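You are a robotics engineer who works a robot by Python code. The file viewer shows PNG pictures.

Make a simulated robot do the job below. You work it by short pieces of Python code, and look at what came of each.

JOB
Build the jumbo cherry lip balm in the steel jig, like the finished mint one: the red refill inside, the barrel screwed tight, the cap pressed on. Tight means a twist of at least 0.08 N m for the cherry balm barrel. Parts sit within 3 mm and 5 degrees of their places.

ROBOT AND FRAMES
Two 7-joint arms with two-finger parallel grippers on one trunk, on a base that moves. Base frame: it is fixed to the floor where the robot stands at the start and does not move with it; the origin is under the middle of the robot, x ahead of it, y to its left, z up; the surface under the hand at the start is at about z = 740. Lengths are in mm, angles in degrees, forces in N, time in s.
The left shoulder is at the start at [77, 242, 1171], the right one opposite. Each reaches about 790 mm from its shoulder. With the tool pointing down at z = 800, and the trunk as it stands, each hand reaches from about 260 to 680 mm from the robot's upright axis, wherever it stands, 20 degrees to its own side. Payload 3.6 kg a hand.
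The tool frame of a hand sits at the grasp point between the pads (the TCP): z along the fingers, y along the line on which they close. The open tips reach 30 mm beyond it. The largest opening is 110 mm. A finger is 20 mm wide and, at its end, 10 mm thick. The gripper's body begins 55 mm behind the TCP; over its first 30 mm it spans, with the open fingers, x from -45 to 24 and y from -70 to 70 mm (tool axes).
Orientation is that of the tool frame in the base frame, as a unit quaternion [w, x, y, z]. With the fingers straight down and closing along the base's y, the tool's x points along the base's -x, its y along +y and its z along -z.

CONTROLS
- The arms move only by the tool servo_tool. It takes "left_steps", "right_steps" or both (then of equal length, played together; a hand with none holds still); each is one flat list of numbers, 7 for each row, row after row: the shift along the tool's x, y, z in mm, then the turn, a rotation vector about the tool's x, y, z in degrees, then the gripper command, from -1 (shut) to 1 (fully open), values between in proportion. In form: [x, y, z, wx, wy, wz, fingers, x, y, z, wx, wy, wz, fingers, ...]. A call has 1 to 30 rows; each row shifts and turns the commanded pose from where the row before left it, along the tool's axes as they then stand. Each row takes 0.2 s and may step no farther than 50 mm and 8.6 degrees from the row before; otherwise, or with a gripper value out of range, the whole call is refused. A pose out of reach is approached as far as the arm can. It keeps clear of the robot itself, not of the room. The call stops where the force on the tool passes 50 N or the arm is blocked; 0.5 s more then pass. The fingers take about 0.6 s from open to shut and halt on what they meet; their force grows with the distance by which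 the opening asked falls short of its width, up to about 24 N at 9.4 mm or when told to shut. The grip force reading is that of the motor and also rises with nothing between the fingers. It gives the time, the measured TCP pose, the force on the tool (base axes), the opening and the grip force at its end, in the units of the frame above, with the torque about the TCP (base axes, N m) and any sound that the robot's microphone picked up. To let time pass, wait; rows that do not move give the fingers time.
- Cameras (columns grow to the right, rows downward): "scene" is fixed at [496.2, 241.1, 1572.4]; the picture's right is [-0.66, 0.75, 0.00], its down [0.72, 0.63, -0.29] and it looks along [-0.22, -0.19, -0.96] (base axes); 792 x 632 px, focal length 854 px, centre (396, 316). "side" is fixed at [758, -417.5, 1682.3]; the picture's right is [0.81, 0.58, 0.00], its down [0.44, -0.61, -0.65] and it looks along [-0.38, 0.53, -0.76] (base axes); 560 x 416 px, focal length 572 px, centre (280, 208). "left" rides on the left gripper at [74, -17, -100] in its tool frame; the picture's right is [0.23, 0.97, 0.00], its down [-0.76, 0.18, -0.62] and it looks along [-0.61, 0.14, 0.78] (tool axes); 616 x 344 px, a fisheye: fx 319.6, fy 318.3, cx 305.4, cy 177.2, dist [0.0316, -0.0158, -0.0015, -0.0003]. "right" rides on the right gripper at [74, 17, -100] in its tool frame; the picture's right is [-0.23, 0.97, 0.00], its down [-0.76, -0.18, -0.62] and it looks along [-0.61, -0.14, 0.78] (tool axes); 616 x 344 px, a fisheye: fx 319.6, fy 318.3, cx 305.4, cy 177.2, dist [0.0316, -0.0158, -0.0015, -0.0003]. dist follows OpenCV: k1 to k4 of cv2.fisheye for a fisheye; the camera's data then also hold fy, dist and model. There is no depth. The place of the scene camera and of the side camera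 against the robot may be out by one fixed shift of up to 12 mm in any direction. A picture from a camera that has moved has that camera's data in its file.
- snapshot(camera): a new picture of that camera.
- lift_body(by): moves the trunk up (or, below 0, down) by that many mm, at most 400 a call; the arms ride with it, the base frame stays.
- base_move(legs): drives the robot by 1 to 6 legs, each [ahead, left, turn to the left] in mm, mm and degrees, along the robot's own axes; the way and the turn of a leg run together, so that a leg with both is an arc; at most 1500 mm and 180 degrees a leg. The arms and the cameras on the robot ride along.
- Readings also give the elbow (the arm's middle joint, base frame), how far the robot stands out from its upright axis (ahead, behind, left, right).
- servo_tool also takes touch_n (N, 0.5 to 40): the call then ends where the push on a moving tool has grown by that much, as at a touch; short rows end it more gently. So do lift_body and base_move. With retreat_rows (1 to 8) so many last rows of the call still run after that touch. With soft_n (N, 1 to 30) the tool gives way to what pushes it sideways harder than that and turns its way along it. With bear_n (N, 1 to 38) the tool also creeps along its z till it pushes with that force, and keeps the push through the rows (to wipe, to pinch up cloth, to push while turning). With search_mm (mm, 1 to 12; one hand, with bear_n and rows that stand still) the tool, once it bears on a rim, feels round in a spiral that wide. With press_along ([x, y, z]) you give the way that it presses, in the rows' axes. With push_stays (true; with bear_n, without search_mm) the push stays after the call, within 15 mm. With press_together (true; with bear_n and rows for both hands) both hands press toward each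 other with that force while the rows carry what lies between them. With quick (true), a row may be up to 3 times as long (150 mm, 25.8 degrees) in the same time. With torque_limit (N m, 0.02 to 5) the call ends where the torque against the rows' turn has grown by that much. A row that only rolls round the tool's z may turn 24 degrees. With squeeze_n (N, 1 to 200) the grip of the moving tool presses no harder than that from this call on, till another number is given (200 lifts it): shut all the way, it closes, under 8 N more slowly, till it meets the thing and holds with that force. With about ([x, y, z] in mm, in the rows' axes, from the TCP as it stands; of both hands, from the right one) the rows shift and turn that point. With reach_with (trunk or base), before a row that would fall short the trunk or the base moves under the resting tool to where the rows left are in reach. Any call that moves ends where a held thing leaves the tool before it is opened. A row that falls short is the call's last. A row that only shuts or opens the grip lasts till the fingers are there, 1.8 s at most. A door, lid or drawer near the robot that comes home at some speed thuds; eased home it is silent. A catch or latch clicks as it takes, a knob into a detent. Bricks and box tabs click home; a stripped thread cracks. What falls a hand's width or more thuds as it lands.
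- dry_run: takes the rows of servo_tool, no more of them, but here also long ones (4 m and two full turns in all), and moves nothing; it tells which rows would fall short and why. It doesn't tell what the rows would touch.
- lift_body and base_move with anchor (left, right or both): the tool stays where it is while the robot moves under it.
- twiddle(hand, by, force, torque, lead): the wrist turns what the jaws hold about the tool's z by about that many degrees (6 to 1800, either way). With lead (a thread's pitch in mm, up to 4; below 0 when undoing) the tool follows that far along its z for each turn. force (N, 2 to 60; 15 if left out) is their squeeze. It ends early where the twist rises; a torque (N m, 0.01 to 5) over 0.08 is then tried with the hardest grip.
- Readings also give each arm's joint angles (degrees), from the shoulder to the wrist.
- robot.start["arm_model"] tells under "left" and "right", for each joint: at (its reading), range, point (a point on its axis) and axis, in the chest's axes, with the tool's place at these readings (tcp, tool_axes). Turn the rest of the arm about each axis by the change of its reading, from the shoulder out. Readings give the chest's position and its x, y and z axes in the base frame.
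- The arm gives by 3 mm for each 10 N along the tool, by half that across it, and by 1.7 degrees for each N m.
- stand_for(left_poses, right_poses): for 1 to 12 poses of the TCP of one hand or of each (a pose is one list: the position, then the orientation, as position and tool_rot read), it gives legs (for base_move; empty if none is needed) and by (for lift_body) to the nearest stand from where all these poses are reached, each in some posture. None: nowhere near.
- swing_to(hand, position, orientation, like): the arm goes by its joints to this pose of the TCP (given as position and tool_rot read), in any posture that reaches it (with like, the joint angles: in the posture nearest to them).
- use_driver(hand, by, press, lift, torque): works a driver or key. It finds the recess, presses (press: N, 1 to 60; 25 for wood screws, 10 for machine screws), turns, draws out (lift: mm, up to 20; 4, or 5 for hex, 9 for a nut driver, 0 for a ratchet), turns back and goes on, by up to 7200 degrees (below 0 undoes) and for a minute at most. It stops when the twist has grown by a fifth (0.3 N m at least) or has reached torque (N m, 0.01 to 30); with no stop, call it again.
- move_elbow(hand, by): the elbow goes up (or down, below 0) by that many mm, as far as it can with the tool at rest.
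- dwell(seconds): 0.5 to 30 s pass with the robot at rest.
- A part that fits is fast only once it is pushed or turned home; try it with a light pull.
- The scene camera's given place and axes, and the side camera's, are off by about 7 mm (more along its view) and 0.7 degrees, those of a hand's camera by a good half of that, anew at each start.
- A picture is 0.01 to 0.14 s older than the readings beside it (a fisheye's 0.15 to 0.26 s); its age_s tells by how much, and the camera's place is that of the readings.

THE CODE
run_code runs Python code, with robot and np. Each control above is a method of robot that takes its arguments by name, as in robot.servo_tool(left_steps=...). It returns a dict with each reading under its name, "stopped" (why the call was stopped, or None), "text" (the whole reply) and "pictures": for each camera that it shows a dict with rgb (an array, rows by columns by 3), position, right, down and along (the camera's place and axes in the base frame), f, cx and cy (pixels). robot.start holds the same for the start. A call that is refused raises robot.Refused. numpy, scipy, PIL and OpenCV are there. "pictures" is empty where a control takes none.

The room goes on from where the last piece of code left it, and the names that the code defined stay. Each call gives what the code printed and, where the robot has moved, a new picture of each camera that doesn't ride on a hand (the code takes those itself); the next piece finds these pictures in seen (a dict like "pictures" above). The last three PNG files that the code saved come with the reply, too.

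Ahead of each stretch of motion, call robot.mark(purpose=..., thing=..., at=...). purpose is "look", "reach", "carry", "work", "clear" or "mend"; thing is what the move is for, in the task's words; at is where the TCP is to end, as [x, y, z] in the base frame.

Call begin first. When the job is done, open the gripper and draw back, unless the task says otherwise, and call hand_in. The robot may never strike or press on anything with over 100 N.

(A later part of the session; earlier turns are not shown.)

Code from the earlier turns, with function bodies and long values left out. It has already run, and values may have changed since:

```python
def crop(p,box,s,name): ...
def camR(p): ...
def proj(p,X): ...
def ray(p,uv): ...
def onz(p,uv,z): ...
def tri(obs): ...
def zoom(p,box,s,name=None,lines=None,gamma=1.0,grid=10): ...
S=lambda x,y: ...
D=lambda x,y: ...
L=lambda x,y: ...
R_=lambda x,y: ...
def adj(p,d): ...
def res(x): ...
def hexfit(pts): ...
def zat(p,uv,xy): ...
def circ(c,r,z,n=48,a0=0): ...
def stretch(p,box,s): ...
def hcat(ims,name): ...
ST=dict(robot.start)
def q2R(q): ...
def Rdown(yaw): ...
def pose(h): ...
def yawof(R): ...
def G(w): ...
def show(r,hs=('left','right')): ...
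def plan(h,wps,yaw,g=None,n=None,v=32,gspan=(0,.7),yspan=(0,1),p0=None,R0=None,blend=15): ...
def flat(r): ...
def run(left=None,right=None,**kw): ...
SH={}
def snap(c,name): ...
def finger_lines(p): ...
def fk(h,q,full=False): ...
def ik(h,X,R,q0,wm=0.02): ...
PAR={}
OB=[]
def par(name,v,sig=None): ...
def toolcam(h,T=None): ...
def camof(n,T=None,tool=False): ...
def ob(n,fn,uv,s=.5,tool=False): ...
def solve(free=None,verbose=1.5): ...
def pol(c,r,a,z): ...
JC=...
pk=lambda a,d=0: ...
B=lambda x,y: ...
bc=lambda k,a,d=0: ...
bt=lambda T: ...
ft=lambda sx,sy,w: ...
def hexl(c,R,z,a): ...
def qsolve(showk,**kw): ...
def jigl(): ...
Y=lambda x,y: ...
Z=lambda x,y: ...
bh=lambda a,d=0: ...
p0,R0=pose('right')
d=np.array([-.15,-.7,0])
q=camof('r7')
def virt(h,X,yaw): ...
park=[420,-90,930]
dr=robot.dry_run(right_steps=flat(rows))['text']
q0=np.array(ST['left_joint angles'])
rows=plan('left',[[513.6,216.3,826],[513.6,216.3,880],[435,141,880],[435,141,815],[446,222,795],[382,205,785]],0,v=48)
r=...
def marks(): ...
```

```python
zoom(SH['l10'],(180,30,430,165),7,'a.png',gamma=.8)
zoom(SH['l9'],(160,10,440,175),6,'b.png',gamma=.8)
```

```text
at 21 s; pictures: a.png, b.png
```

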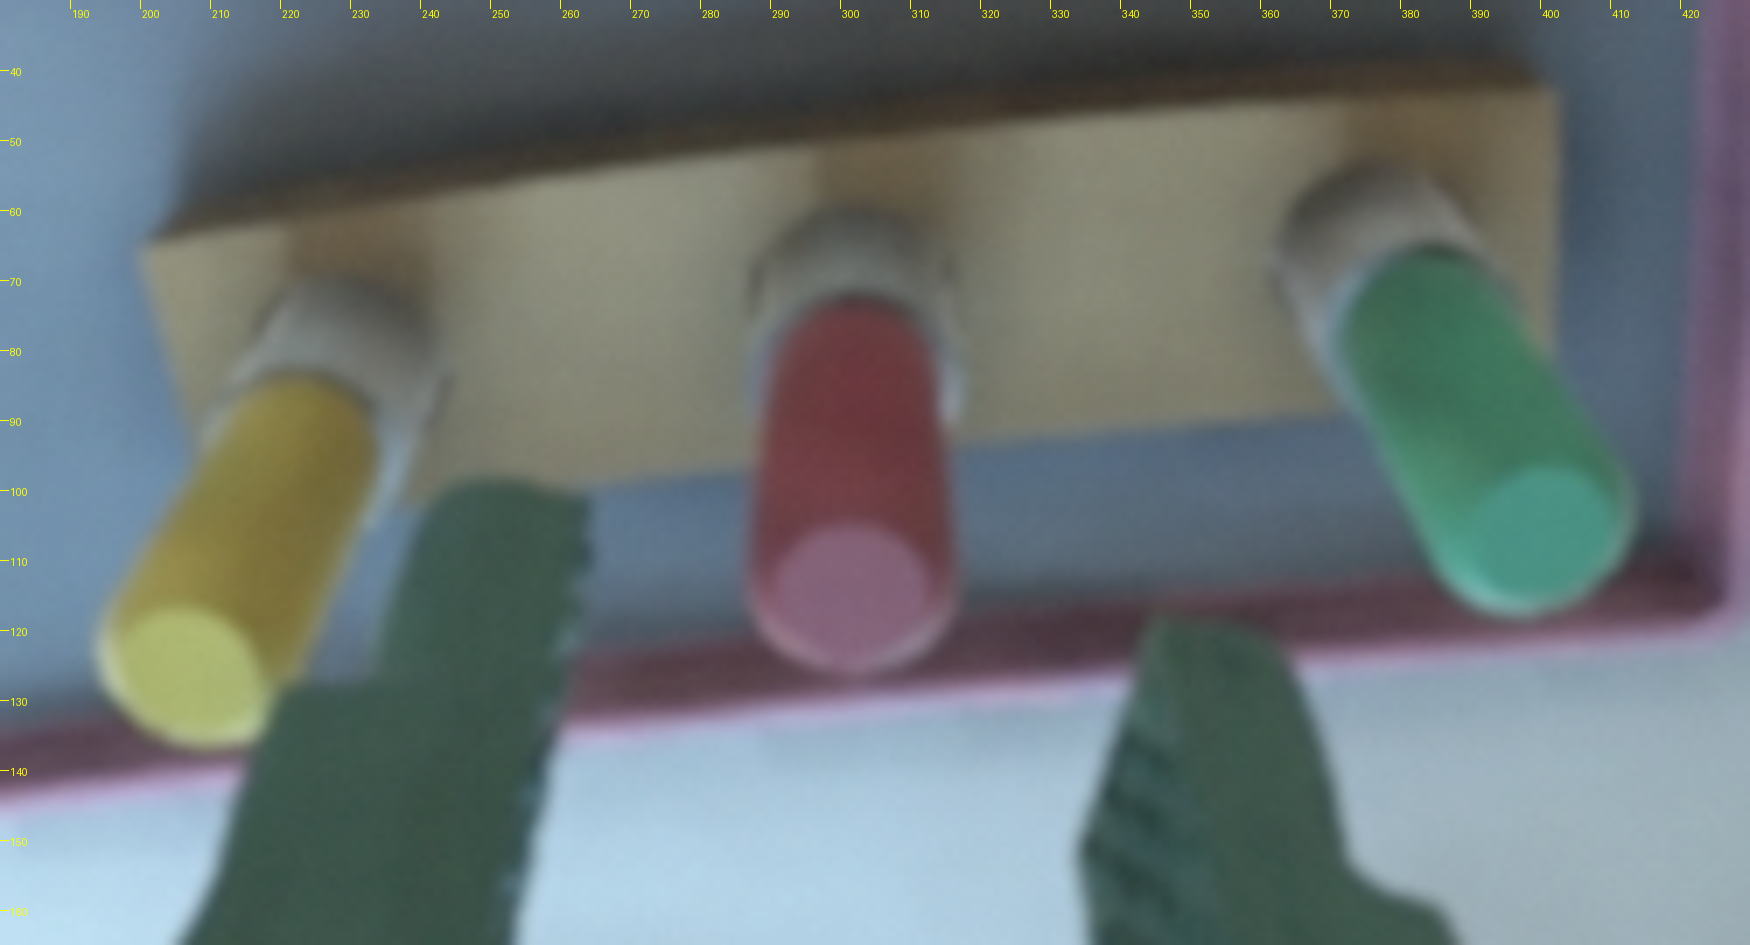

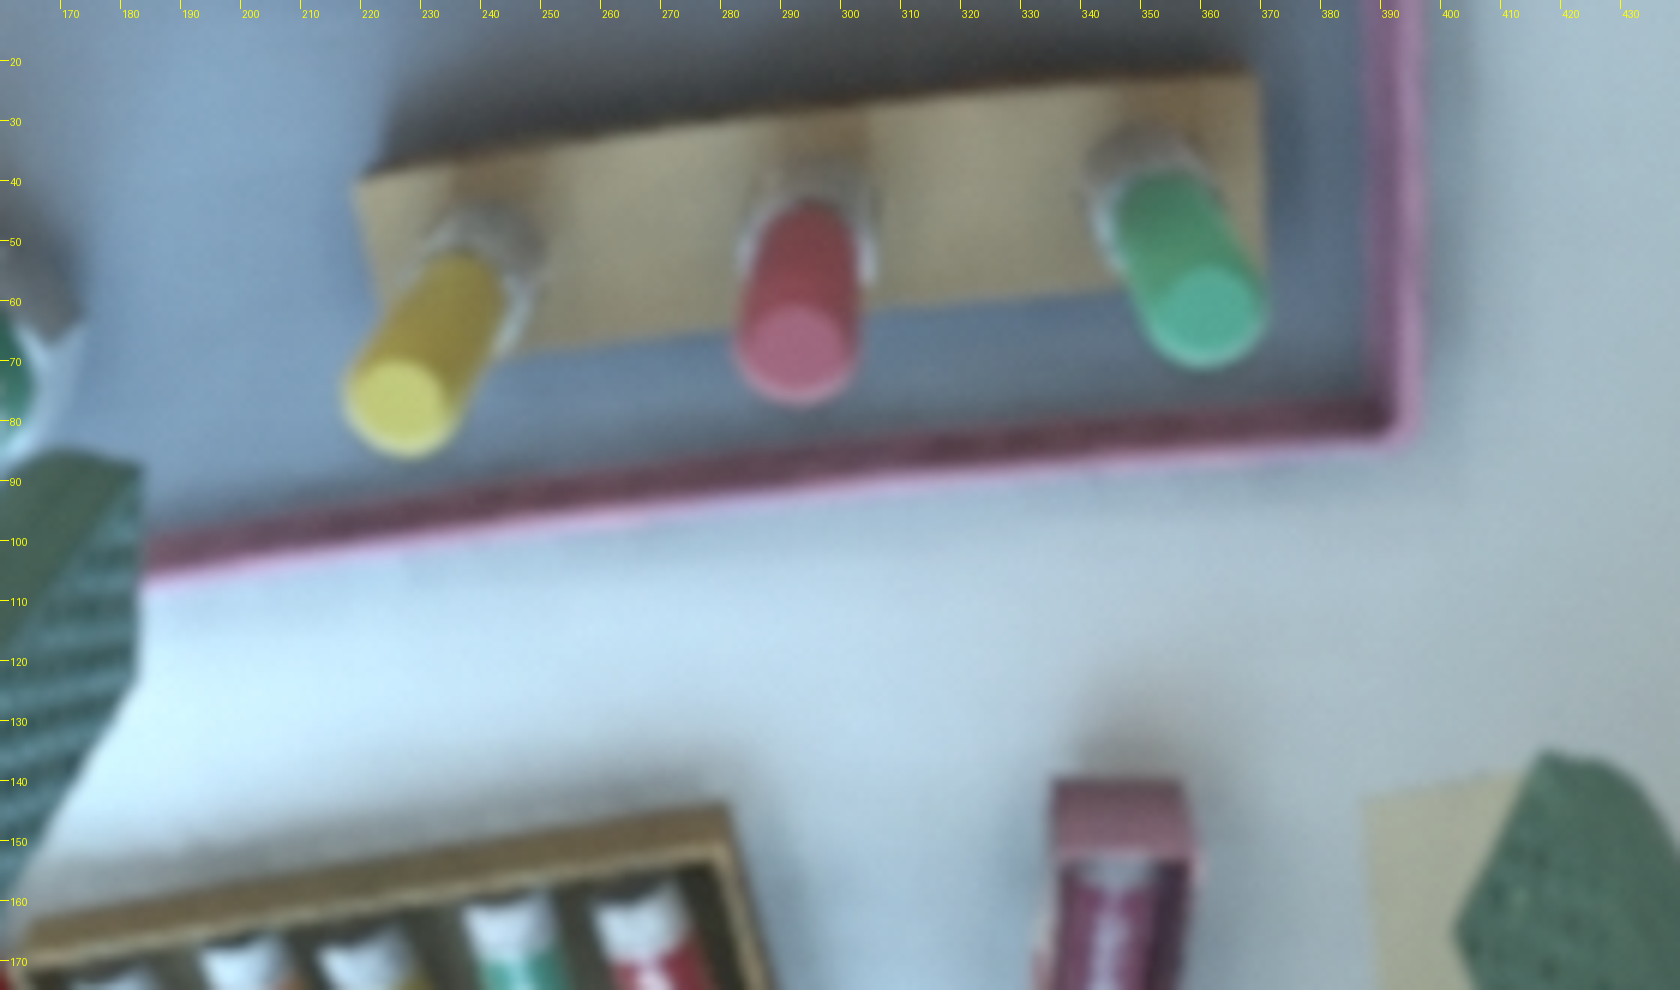

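```python
Z=lambda x,y:(180+x/7,30+y/7)
for k,u in dict(ytop=(186,673),rtop=(851,591),gtop=(1544,531),rackA=(136,247),rackB=(1562,91)).items(): ob('l10',JC[k],Z(*u),.6)
ob('l10',JC['jigC'],(478/3,33/3),1); ob('l10','minttop',(210/3,476/3),1)
for sx,sy,u in [(1,-1,(592,495)),(1,1,(1152,613)),(-1,1,(1076,850))]: ob('l10',ft(sx,sy,35.6),Z(*u),.7,True)
Z=lambda x,y:(160+x/6,10+y/6)
for k,u in dict(ytop=(399,401),rtop=(797,345),gtop=(1212,309),rackA=(352,181),rackB=(1260,73)).items(): ob('l9',JC[k],Z(*u),.6)
for sx,sy,u in [(1,-1,(146,464)),(-1,-1,(139,682)),(1,1,(1542,748)),(-1,1,(1450,930))]: ob('l9',ft(sx,sy,110),Z(*u),.7,True)
par('b2',[435,141,783])
Z=lambda x,y:(400+(x-720)/4,40+y/4)
for k,u in dict(jigA=(1061,181),jigB=(1308,177),jigC=(1248,423),jigD=(1022,444),barreltop=(1392,478),captop=(1413,232),gtop=(1409,675)).items(): ob('r8',JC[k],Z(*u),.7)
ob('r8','b2',Z(1204,352)); ob('s8','b2',(320+345/8,420+313/8))
qsolve(['b2','jig','cam_right','cam_left','fing','d_l10','d_l9','rtop','zref','zrack','barreltop','captop','minttop','b1'])
```

```text
res 130 l10 [159.33  11.  ] [122.07 -25.15]
cost 339.2537838384015 391
cam_left [1.52 2.   1.68 0.1  0.15 0.12] +- [0.43 1.02 1.22 0.18 0.15 0.11]
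cam_right [-1.69  2.09  1.97 -0.08  0.16  0.06] +- [0.38 0.99 1.21 0.16 0.13 0.1 ]
jig [435.17 140.77 761.55  19.58  56.58  18.22   8.38] +- [0.53 0.38 1.62 0.16 0.2  0.12 0.59]
zref [819.97] +- [1.63]
rtop [513.99 216.97] +- [0.64 0.44]
zrack [756.63] +- [1.78]
barreltop [446.14 222.97 796.59] +- [0.59 0.52 1.64]
captop [382.02 205.08 770.95] +- [0.68 0.65 1.93]
minttop [561.28  84.95 832.63] +- [0.73 0.53 1.7 ]
b1 [510.46  76.91 774.3   16.19  17.98   9.8   19.49] +- [0.63 0.4  1.64 0.31 0.11 0.32 0.45]
fing [ 9.6 29.5  0.7] +- [0.12 1.52 0.2 ]
d_l10 [ 0.23  0.1   0.46  0.01  0.02 -0.02] +- [0.43 0.4  0.55 0.09 0.1  0.09]
d_l9 [ 0.32  0.43 -0.09  0.01 -0.01  0.01] +- [0.46 0.45 0.61 0.09 0.09 0.09]
b2 [435.08 140.51 781.71] +- [0.63 0.57 1.79]
at 21 s; pictures: none, as the robot has not moved
```

```python
o=OB[130]; OB[130]=(o[0],o[1],JC['jigD'],o[3],o[4])
qsolve(['b2','cam_left','fing','d_l10','rtop','zref'])
tg=np.r_[PAR['rtop'],PAR['zref'][0]+2]-PAR['d_l10'][:3]
r=run(left=plan('left',[tg],0,v=14))
snap('left','l11')
zoom(camof('l11'),(180,30,430,230),5,'a.png',marks()+finger_lines(camof('l11')),gamma=.8)
```

```text
cost 51.58894130587544 391
cam_left [1.52 1.9  1.68 0.06 0.15 0.11] +- [0.43 1.01 1.22 0.18 0.15 0.11]
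zref [820.09] +- [1.63]
rtop [514.06 216.89] +- [0.64 0.44]
fing [ 9.61 29.51  0.71] +- [0.12 1.52 0.2 ]
d_l10 [ 0.41  0.01  0.43 -0.    0.01 -0.  ] +- [0.43 0.4  0.54 0.09 0.1  0.09]
b2 [435.05 140.56 781.72] +- [0.64 0.57 1.78]
t 22.9 stopped None {"left joints allow a turn about the tool's z of": [250.0, -90.0]}
left [513.3 216.  822.4] yaw 0.0 z [-0.23 -0.11] F [-0.6, 0.0, 0.7] T [0.02, -0.01, -0.02] w 35.4 0.0 q [79.3, 39.9, -89.9, 90.2, 102.4, -92.7, 79.6]
at 23 s; pictures: scene, side, a.png
```

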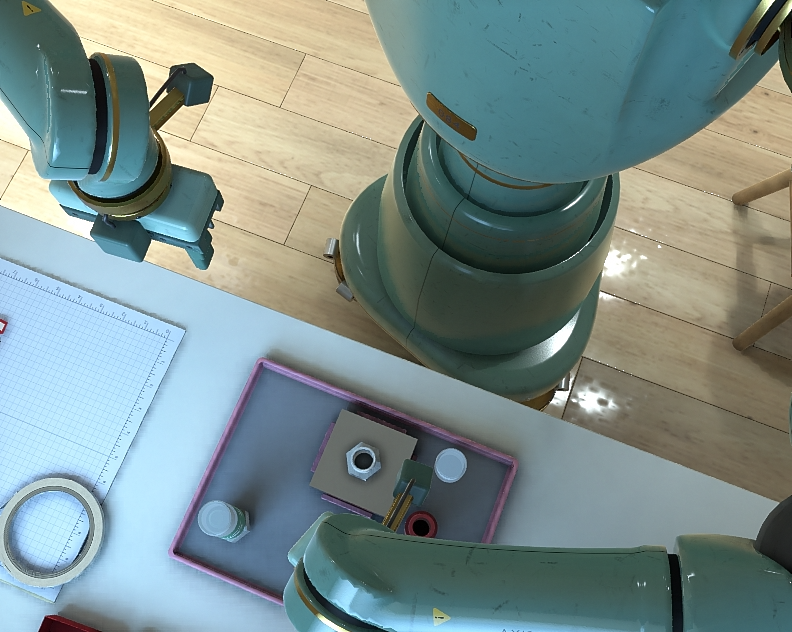

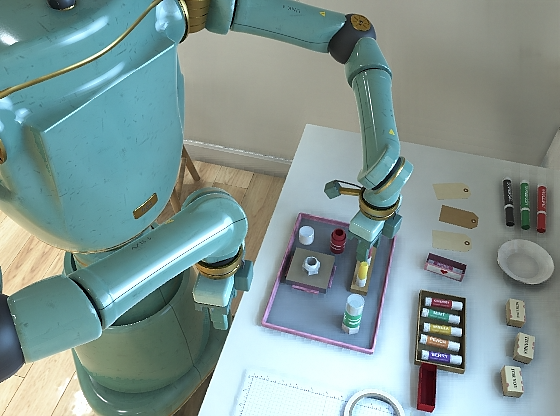

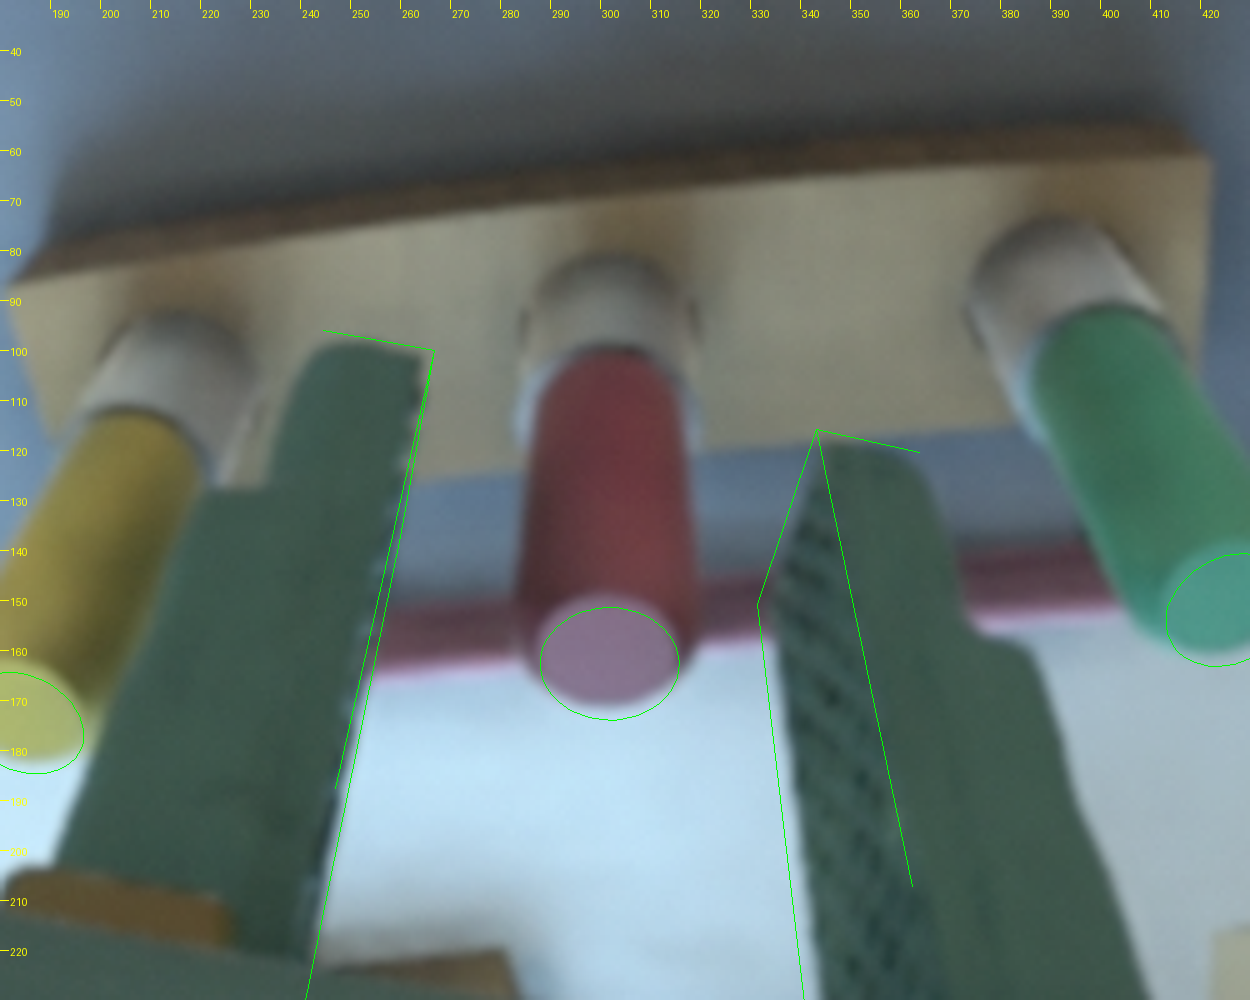

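```python
Z=lambda x,y:(180+x/5,30+y/5)
for k,u in dict(rtop=(608,650),rackA=(6,286),rackB=(1214,154)).items(): ob('l11',JC[k],Z(*u),.6)
r=run(left=[[0,0,0,0,0,0,-1]],squeeze_n=8)
snap('left','l12')
assert 11<ST['left_grip_width']<17
robot.mark(purpose='carry',thing='red refill',at=[435,140.5,831])
p0,R0=pose('left')
r=run(left=plan('left',[[p0[0],p0[1],882],[435,140.3,882],[435,140.3,869]],0,blend=25,v=20))
snap('left','l13'); snap('right','r13'); snap('side','d13')
def basel():
    b=PAR['b2']; return [circ(b,9.7,b[2]),hexl(b,17.95,b[2]-9.8,PAR['jig'][3]-30)]
hcat([zoom(camof('l13'),(200,0,400,200),5,None,jigl()[1:]+basel(),gamma=.8),zoom(camof('l13'),(255,45,350,180),8,gamma=.8)],'a.png')
hcat([zoom(camof('r13'),(470,70,600,200),7,None,jigl()[1:]+basel(),gamma=.8),zoom(camof('d13'),(280,205,345,295),10,gamma=.8)],'b.png')
```

```text
t 24.9 stopped None {'left_mean force': [0.07, -0.08, 0.2], 'right_mean force': [-0.06, -0.21, 0.05], "left joints allow a turn about the tool's z of": [250.0, -90.0]}
left [512.8 216.1 822.1] yaw 0.1 z [-0.23  0.11] F [0.5, -0.5, -0.5] T [-0.02, -0.01, 0.01] w 15.1 6.8 q [79.3, 39.9, -90.0, 90.3, 102.2, -92.8, 79.9]
t 27.8 stopped None {"left joints allow a turn about the tool's z of": [280.0, -70.0]}
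left [434.  140.5 868.1] yaw 0.1 z [ 0.11 -0.11] F [-0.9, -0.5, -0.3] T [-0.01, 0.0, 0.02] w 15.1 6.2 q [85.5, 37.6, -94.4, 111.4, 105.1, -98.4, 105.5]
at 28 s; pictures: scene, side, a.png, b.png
```

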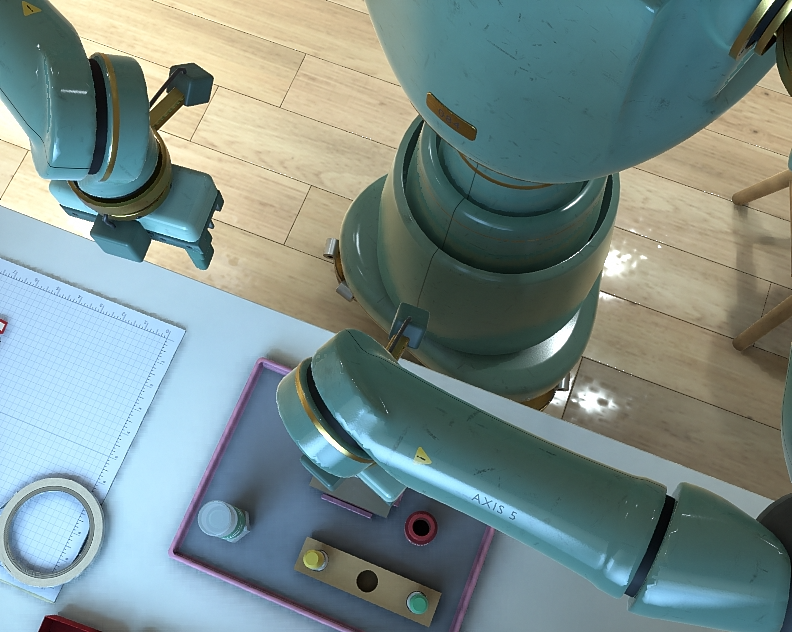

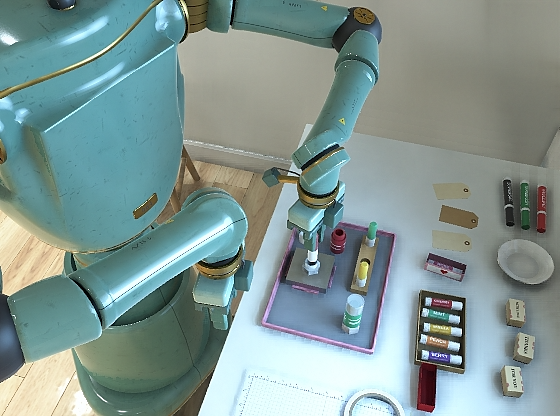

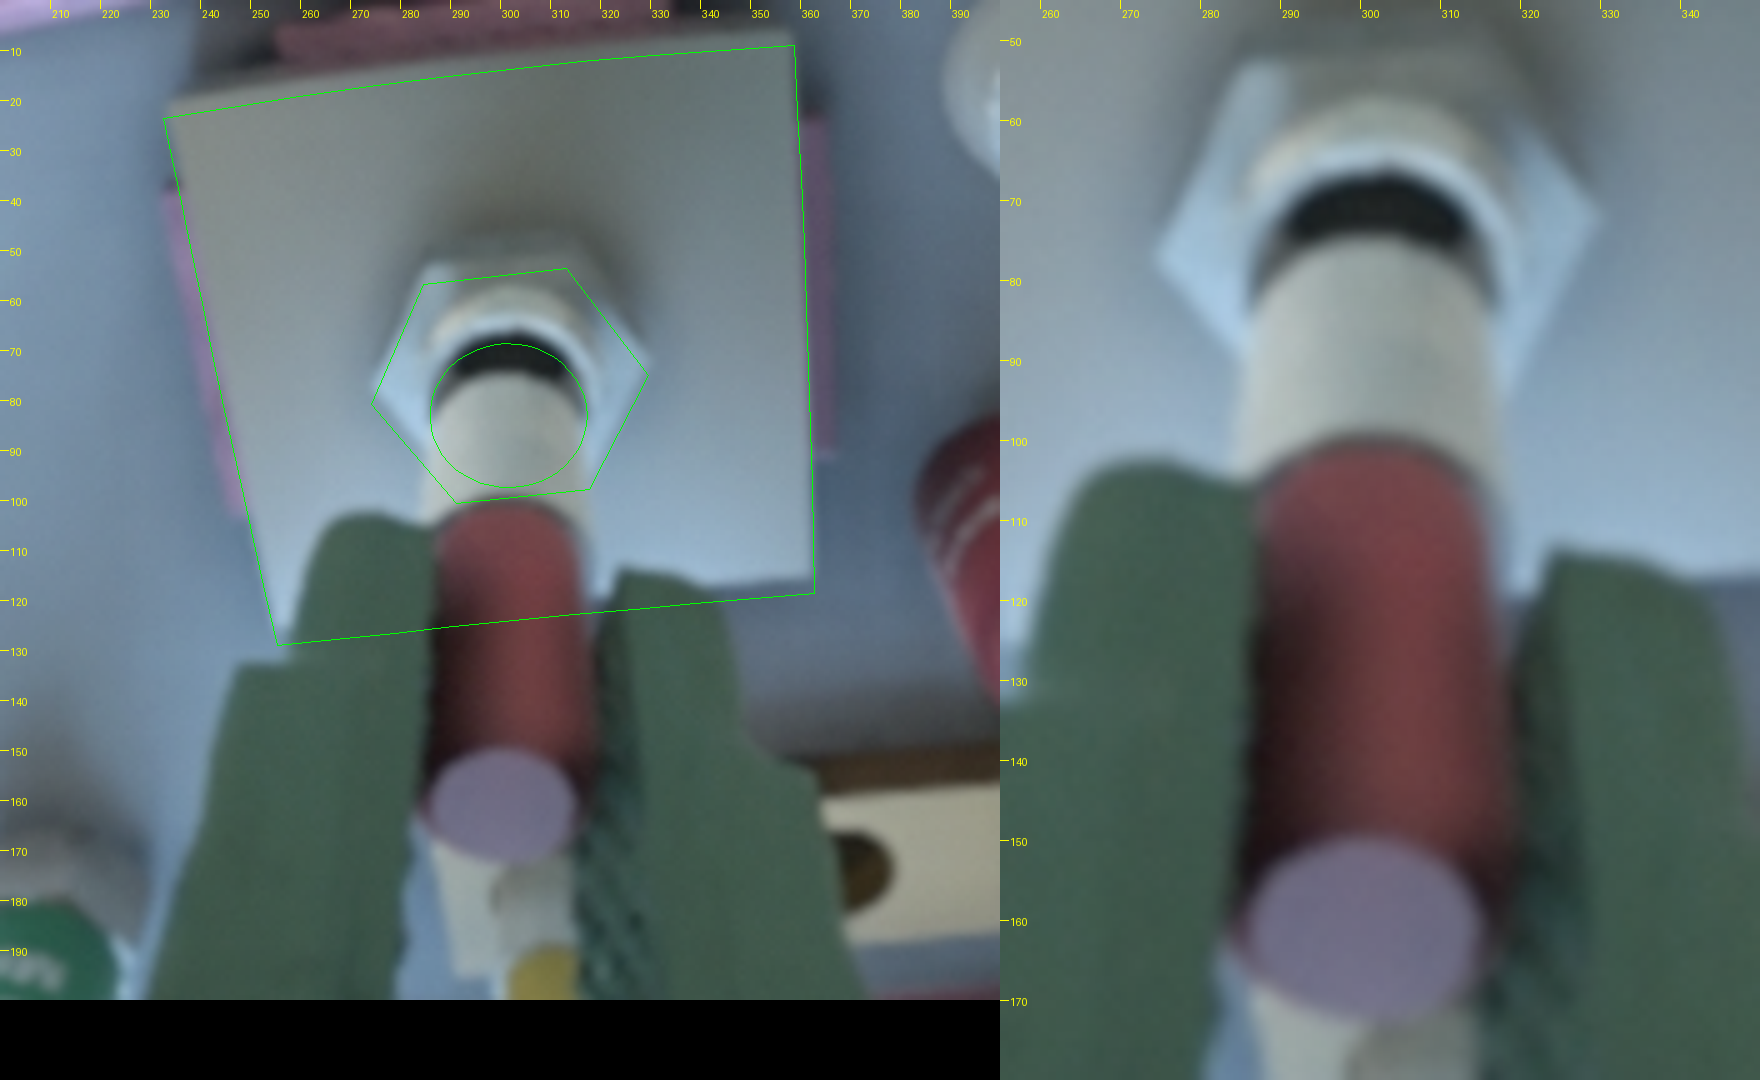

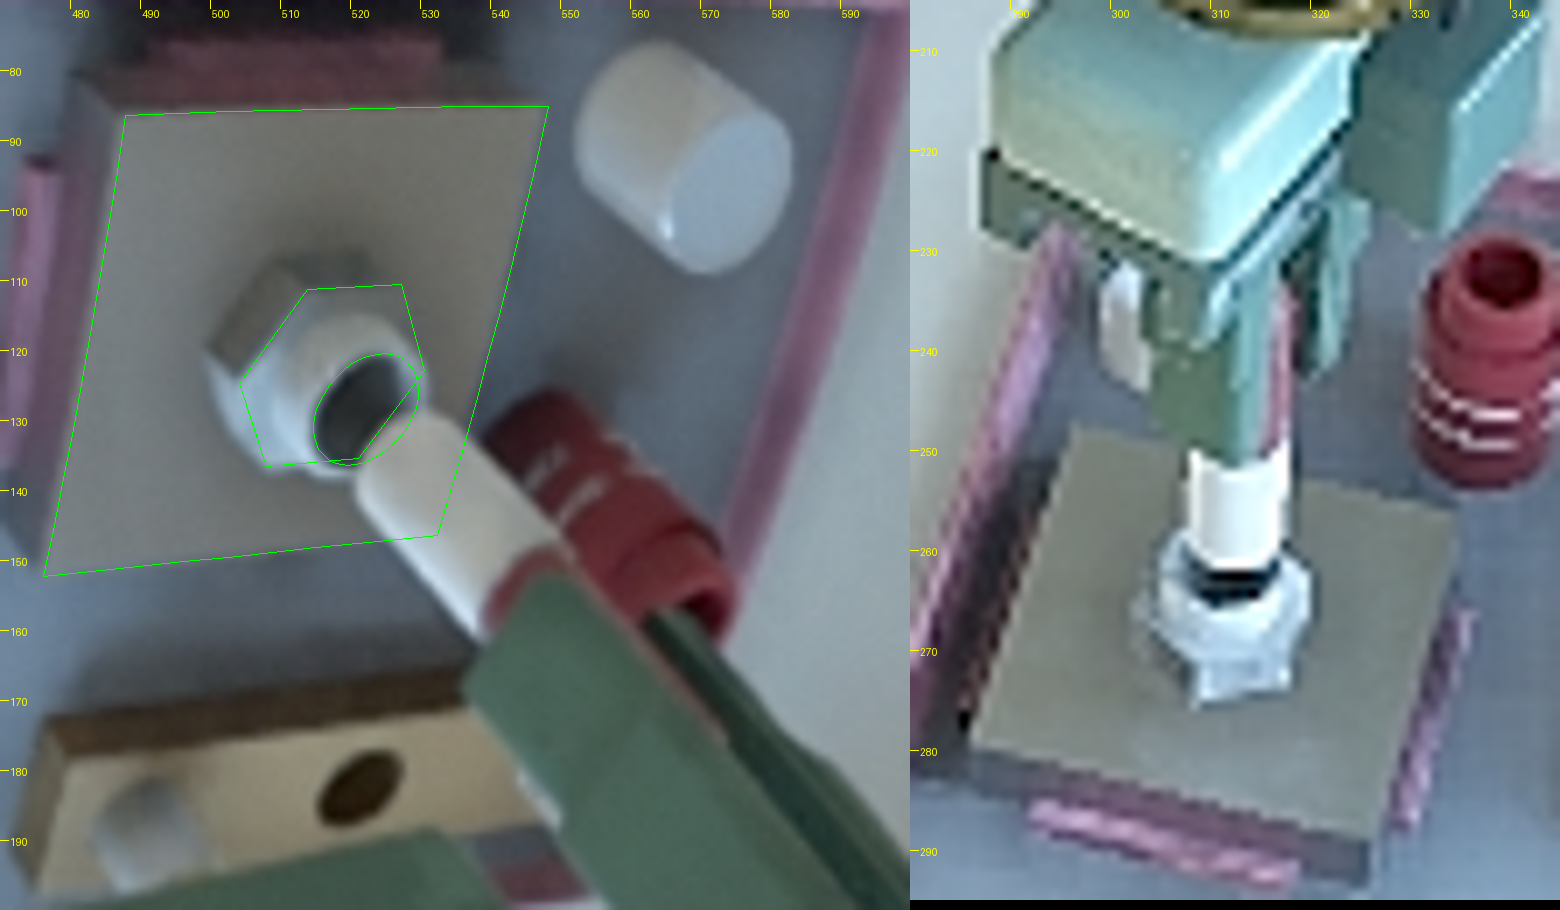

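```python
def rim(cf,rf):
    def fn(T,c,uv):
        C=cf(T); return np.array([np.linalg.norm(onz(c,u,C[2])[:2]-C[:2])-rf(T) for u in uv])
    return fn
def sil(cf,rf,af=None):
    def fn(T,c,uv):
        C=cf(T); a=np.array([0,0,1.]) if af is None else af(T); o=[]
        for u in uv:
            n=np.cross(ray(c,u),a); o.append(abs(n@(C-c['position']))/np.linalg.norm(n)-rf(T))
        return np.array(o)
    return fn
def ZZ(u0,v0,s,xo=0): return lambda *pts:(np.array([[u0+(x-xo)/s,v0+y/s] for x,y in pts]) if len(pts)>1 else np.array([u0+(pts[0][0]-xo)/s,v0+pts[0][1]/s]))
par('rb',[435,140.5,792]); par('rad',[9.7,9],[.5,.5])
K=lambda k:(lambda T:T[k]); I=lambda k,i:(lambda T:T[k][i])
Z=ZZ(255,45,8,1000);Y=ZZ(200,0,5)
ob('l13',rim(K('b2'),I('rad',0)),Z((1250,300),(1268,235),(1320,182),(1380,166),(1440,185),(1480,232),(1502,300)),.35)
ob('l13',rim(K('rb'),I('rad',1)),Z((1290,268),(1330,243),(1378,234),(1425,243),(1462,268)),.35)
ob('l13',sil(K('rb'),I('rad',1)),Z((1238,400),(1230,470),(1503,420),(1508,480)),.4)
b2c=lambda a:(lambda T:pol(T['b2'],T['b1'][4],T['jig'][3]+a,T['b2'][2]-T['b1'][5]))
for a,u in[(-90,(1153,256)),(90,(1603,213)),(-150,(1240,60))]: ob('l13',b2c(a),Z(u),1)
for k,u in dict(jigA=(167,104),jigB=(797,36),jigC=(812,577)).items(): ob('l13',JC[k],Y(u),1)
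Z=ZZ(470,70,7)
ob('r13',rim(K('b2'),I('rad',0)),Z((314,430),(322,395),(350,365),(385,355),(405,368),(335,462)),.5)
ob('r13',rim(K('rb'),I('rad',1)),Z((357,470),(372,440),(400,415),(428,409)),.5)
ob('r13',sil(K('rb'),I('rad',1)),Z((365,515),(420,580),(470,635),(465,435),(510,482),(555,530)),.5)
for k,u in dict(jigA=(113,110),jigB=(543,103),jigD=(38,570),captop=(730,193)).items(): ob('r13',JC[k],Z(u),.7)
Z=ZZ(280,205,10,910)
ob('d13',sil(K('rb'),I('rad',1)),Z((1188,480),(1188,530),(1290,470),(1287,530)),1)
qsolve(['b2','rb','rad','cam_left','d_l13','d_r13','jig'])
q=camof('l13'); print(PAR['b2']-PAR['rb'], q['R'].inv().apply(PAR['rb']-q['tcp']))
rb=PAR['rb']; Ls=basel()+[circ(rb,PAR['rad'][1],rb[2]),circ(rb,PAR['rad'][1],rb[2]+30),circ(rb,5.5,866)]
hcat([zoom(camof('l13'),(255,45,350,180),8,None,Ls,gamma=.8),zoom(camof('r13'),(490,100,570,170),11,None,Ls,gamma=.8)],'a.png')
```

```text
cost 69.16996004776954 473
cam_left [1.46 2.1  1.75 0.13 0.18 0.09] +- [0.41 1.01 1.23 0.17 0.14 0.1 ]
jig [434.96 140.7  760.81  19.64  56.68  18.26   8.38] +- [0.5  0.34 1.6  0.14 0.18 0.12 0.59]
b2 [434.92 140.51 781.6 ] +- [0.54 0.41 1.65]
rb [435.92 140.68 794.8 ] +- [0.54 0.43 1.66]
rad [9.39 9.42] +- [0.16 0.14]
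d_l13 [ 1.7   0.2   0.8  -0.01 -0.02  0.02] +- [0.48 0.39 0.75 0.1  0.1  0.1 ]
d_r13 [-0.23  0.43  0.04  0.03 -0.01  0.01] +- [0.51 0.63 0.61 0.09 0.1  0.09]
[ -1.    -0.17 -13.2 ] [-0.04  0.14 74.1 ]
at 28 s; pictures: a.png
```

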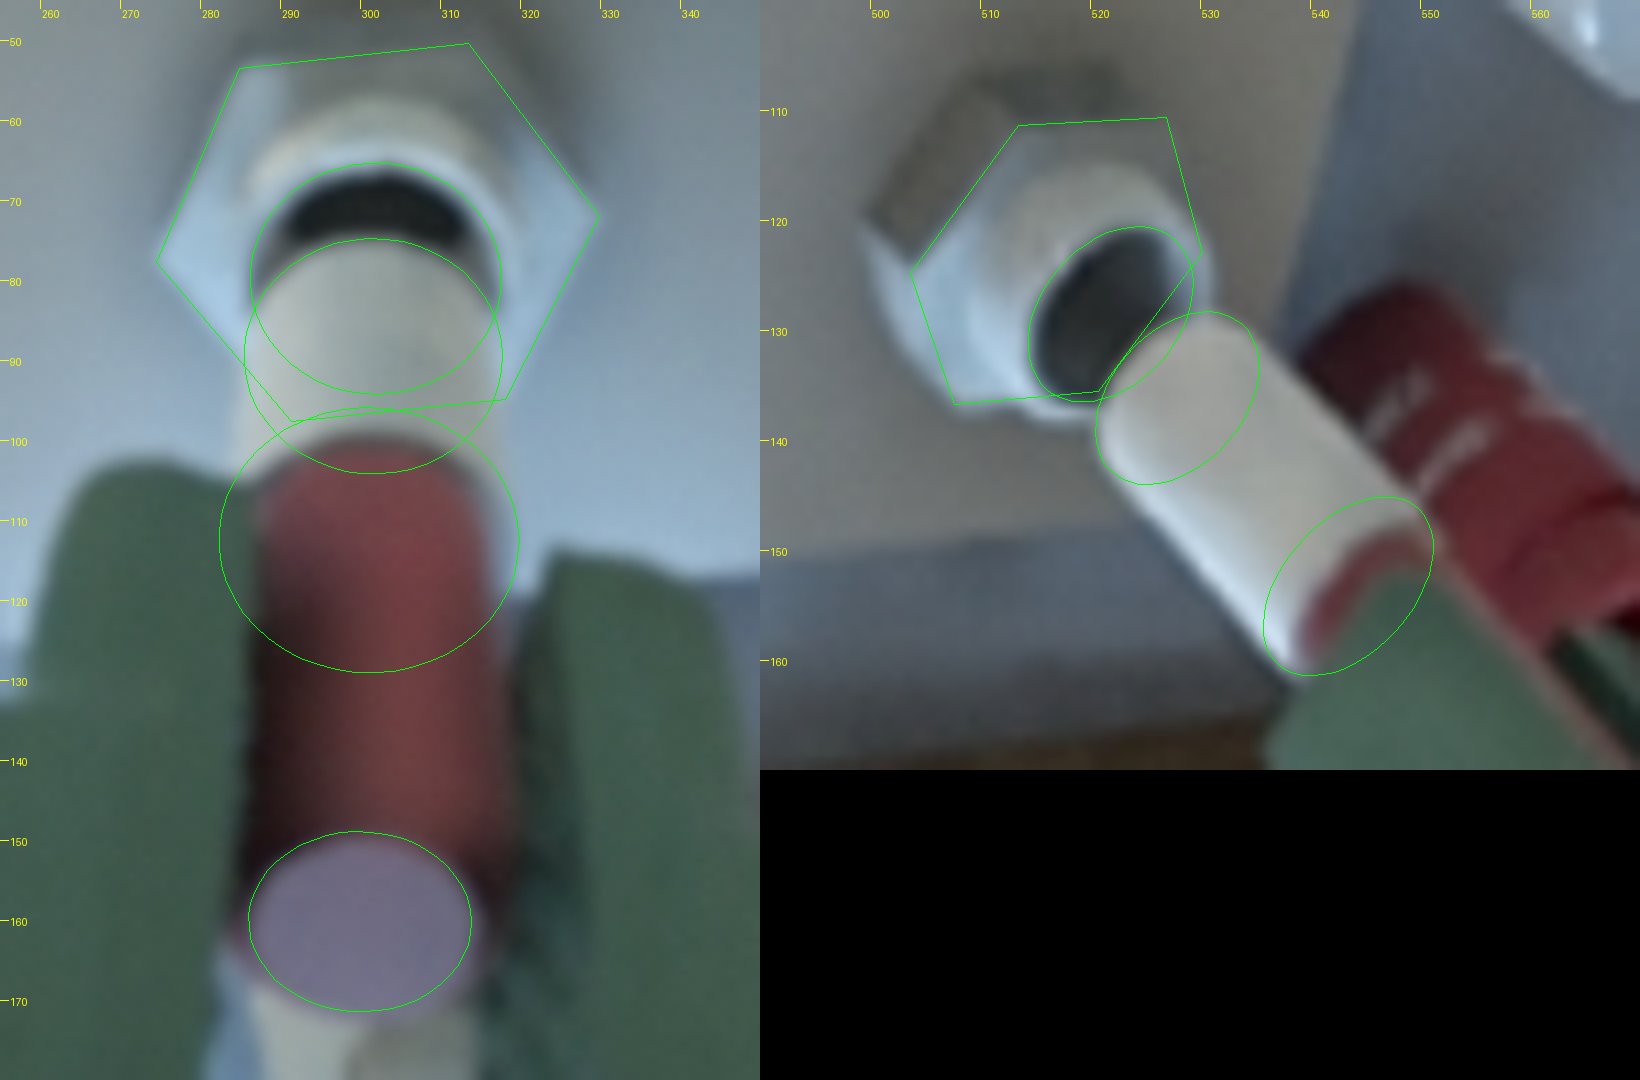

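```python
p0,R0=pose('left'); d=np.array([-.75,-.1,0])
r=run(left=plan('left',[p0+d+[0,0,-4],p0+d+[0,0,-42]],0.1,n=14,blend=1),touch_n=3)
snap('left','l14'); snap('right','r14')
hcat([zoom(camof('l14'),(255,45,350,180),8,None,basel(),gamma=.8),zoom(camof('r14'),(490,100,570,170),11,None,None,gamma=.8)],'a.png')
```

```text
t 30.8 stopped stopped in row 12 (left hand): the force on the tool changed by as much as was asked; the commanded pose now lies on the row's line, as far along as the tool got {"left joints allow a turn about the tool's z of": [280.0, -70.0], 'stopped in row 12 (left hand)': "the force on the tool changed by as much as was asked; the commanded pose now lies on the row's line, as far along as the tool got"}
left [435.2 141.  835.2] yaw 0.1 z [ 0.11 -0.11] F [-0.3, 0.3, -0.4] T [0.02, 0.03, 0.04] w 15.1 6.3 q [81.1, 36.7, -95.1, 108.5, 99.5, -95.3, 103.1]
at 31 s; pictures: scene, side, a.png
```

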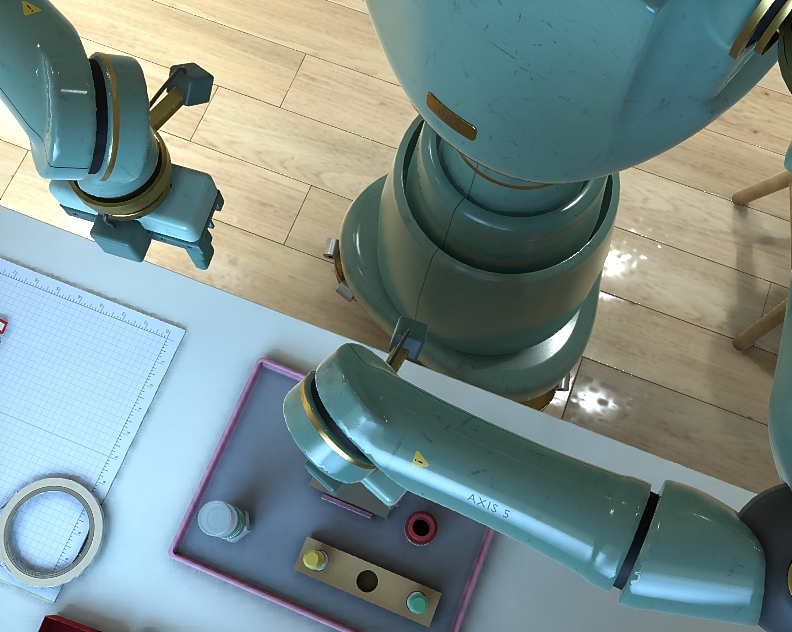

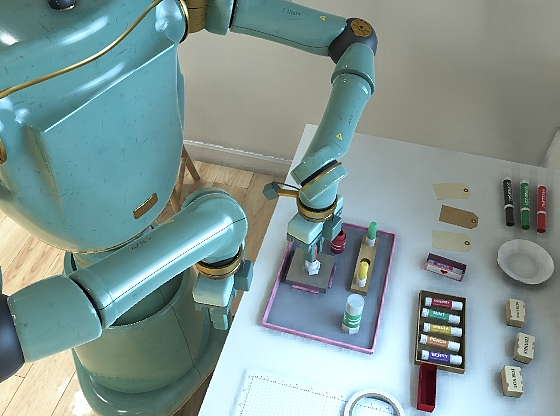

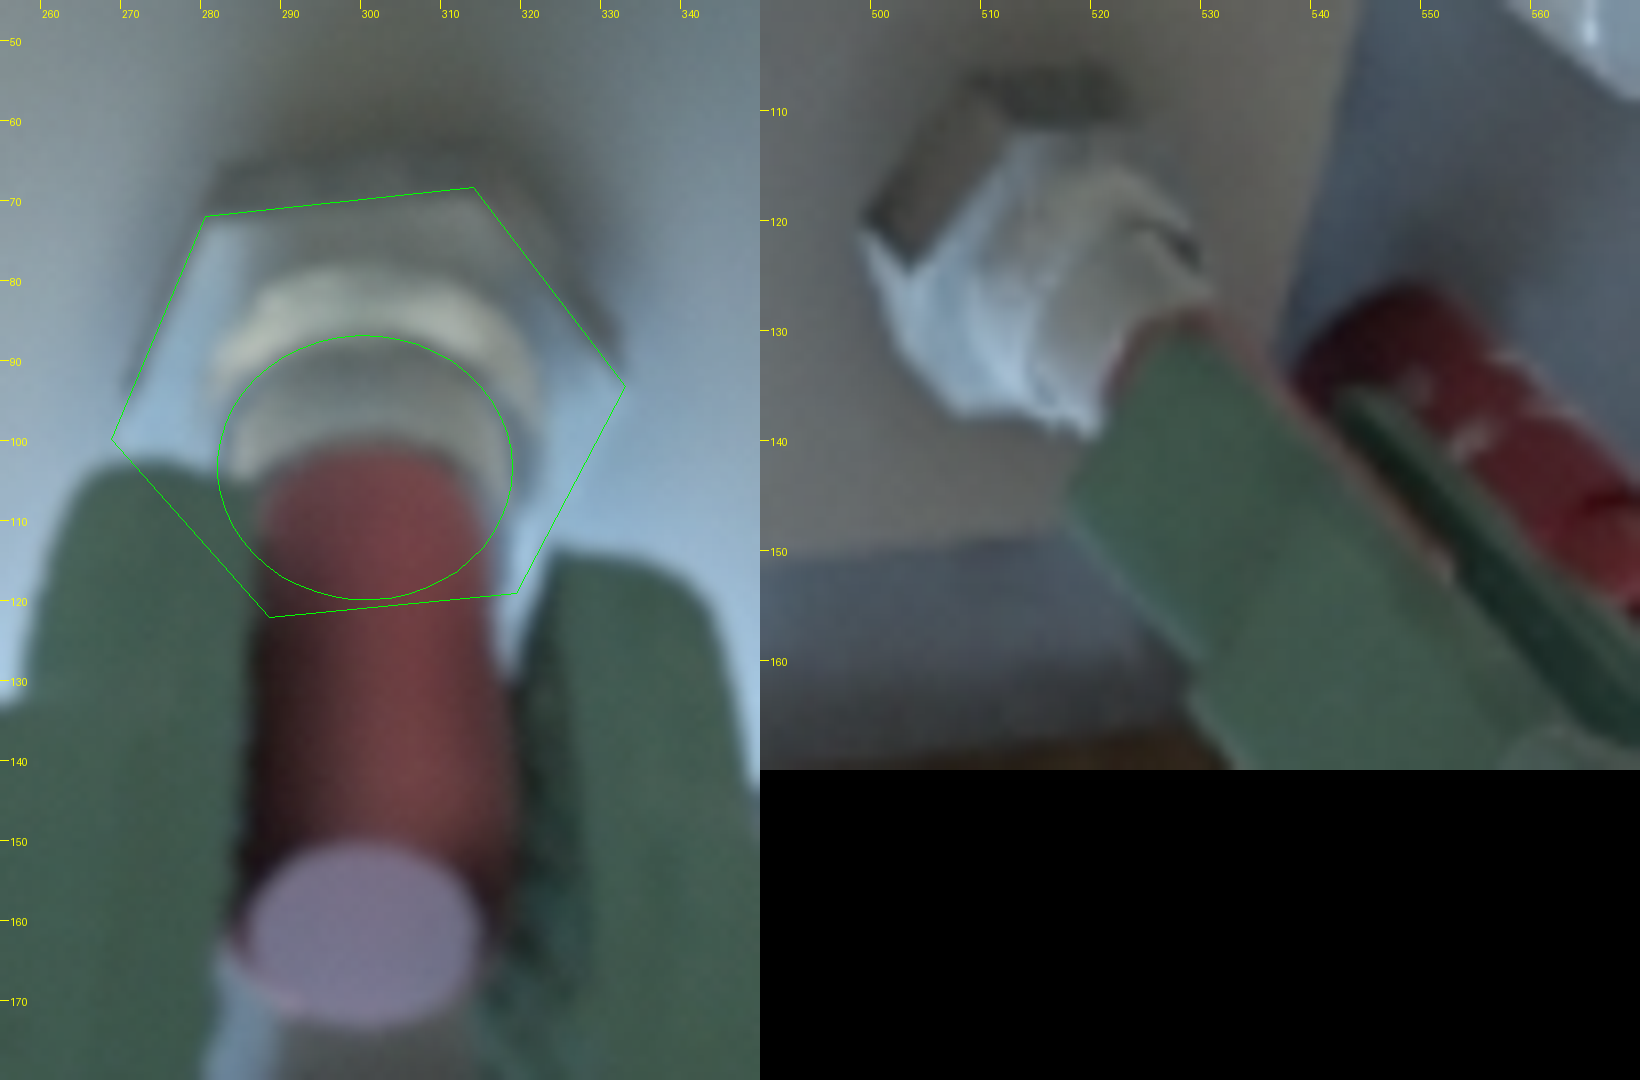

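```python
from scipy.optimize import brentq
q=camof('r4'); b=PAR['b1']
for u in ZZ(260,60,8,800)((1205,500),(1150,492),(1260,485)):
    z=brentq(lambda z:np.linalg.norm(onz(q,u,z)[:2]-b[:2])-9.7,735,768); print('depth',b[2]-z)
q=camof('r6',tool=True); b=PAR['bh']
u=ZZ(260,60,8,960)((1355,605)); print(brentq(lambda z:np.linalg.norm(onz(q,u,z)[:2]-b[:2])-9.7,22,55)-b[2])
print('inserted',PAR['b2'][2]-(835.2-74.1))
```

```text
depth 24.75196625317278
depth 25.022431831680706
depth 25.05050592380576
25.05218116006693
inserted 20.49618738748427
at 31 s; pictures: none, as the robot has not moved
```

```python
robot.mark(purpose='work',thing='red refill',at=[435,140.7,830.5])
r=run(left=[[0,0,1,0,0,0,-1]]*6,touch_n=6)
print(r['text'])
snap('left','l15'); snap('right','r15')
hcat([zoom(camof('l15'),(255,45,350,180),8,None,basel(),gamma=.8),zoom(camof('r15'),(490,100,570,170),11,None,None,gamma=.8)],'a.png')
```

```text
t 32.2 stopped stopped in row 4 (left hand): the force on the tool changed by as much as was asked; the commanded pose now lies on the row's line, as far along as the tool got {"left joints allow a turn about the tool's z of": [280.0, -70.0], 'stopped in row 4 (left hand)': "the force on the tool changed by as much as was asked; the commanded pose now lies on the row's line, as far along as the tool got"}
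left [434.4 142.3 834.9] yaw 0.1 z [ 0.23 -0.11] F [0.6, 0.3, 1.3] T [-0.01, -0.07, 0.01] w 15.1 6.8 q [81.0, 36.8, -95.2, 108.7, 99.3, -95.2, 103.2]
clock: 32.2
left_position: [434.4, 142.3, 834.9]
left_tool_rot: [0.002, -0.001, 1.0, -0.001]
left_force: [0.6, 0.3, 1.3]
left_ft_torque: [-0.01, -0.07, 0.01]
left_grip_width: 15.1
left_grasp_force: 6.8
left_joint angles: [81.0, 36.8, -95.2, 108.7, 99.3, -95.2, 103.2]
left_elbow: [328.2, 405.0, 1086.0]
right_position: [419.4, -91.3, 929.8]
right_tool_rot: [0.003, -0.216, 0.976, 0.003]
right_force: [-0.4, -0.2, -0.1]
right_ft_torque: [0.01, 0.0, 0.0]
right_grip_width: 47.7
right_grasp_force: 0.0
right_joint angles: [100.9, 29.4, -101.6, 114.1, -121.9, 94.9, -148.7]
right_elbow: [363.0, -374.4, 1173.2]
left joints allow a turn about the tool's z of: [280.0, -70.0]
trunk travel left (down, up): [-287.0, 476.0]
robot x, y, heading: [-2.7, -1.4, -0.0]
stands out: [486.0, 311.0, 468.0, 434.0]
chest position: [58.0, -0.5, 1174.0]
chest axes: [[0.9871, 0.0, -0.1598], [0.0, 1.0, 0.0], [0.1598, 0.0, 0.9871]]
stopped in row 4 (left hand): the force on the tool changed by as much as was asked; the commanded pose now lies on the row's line, as far along as the tool got
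at 32 s; pictures: scene, side, a.png
```

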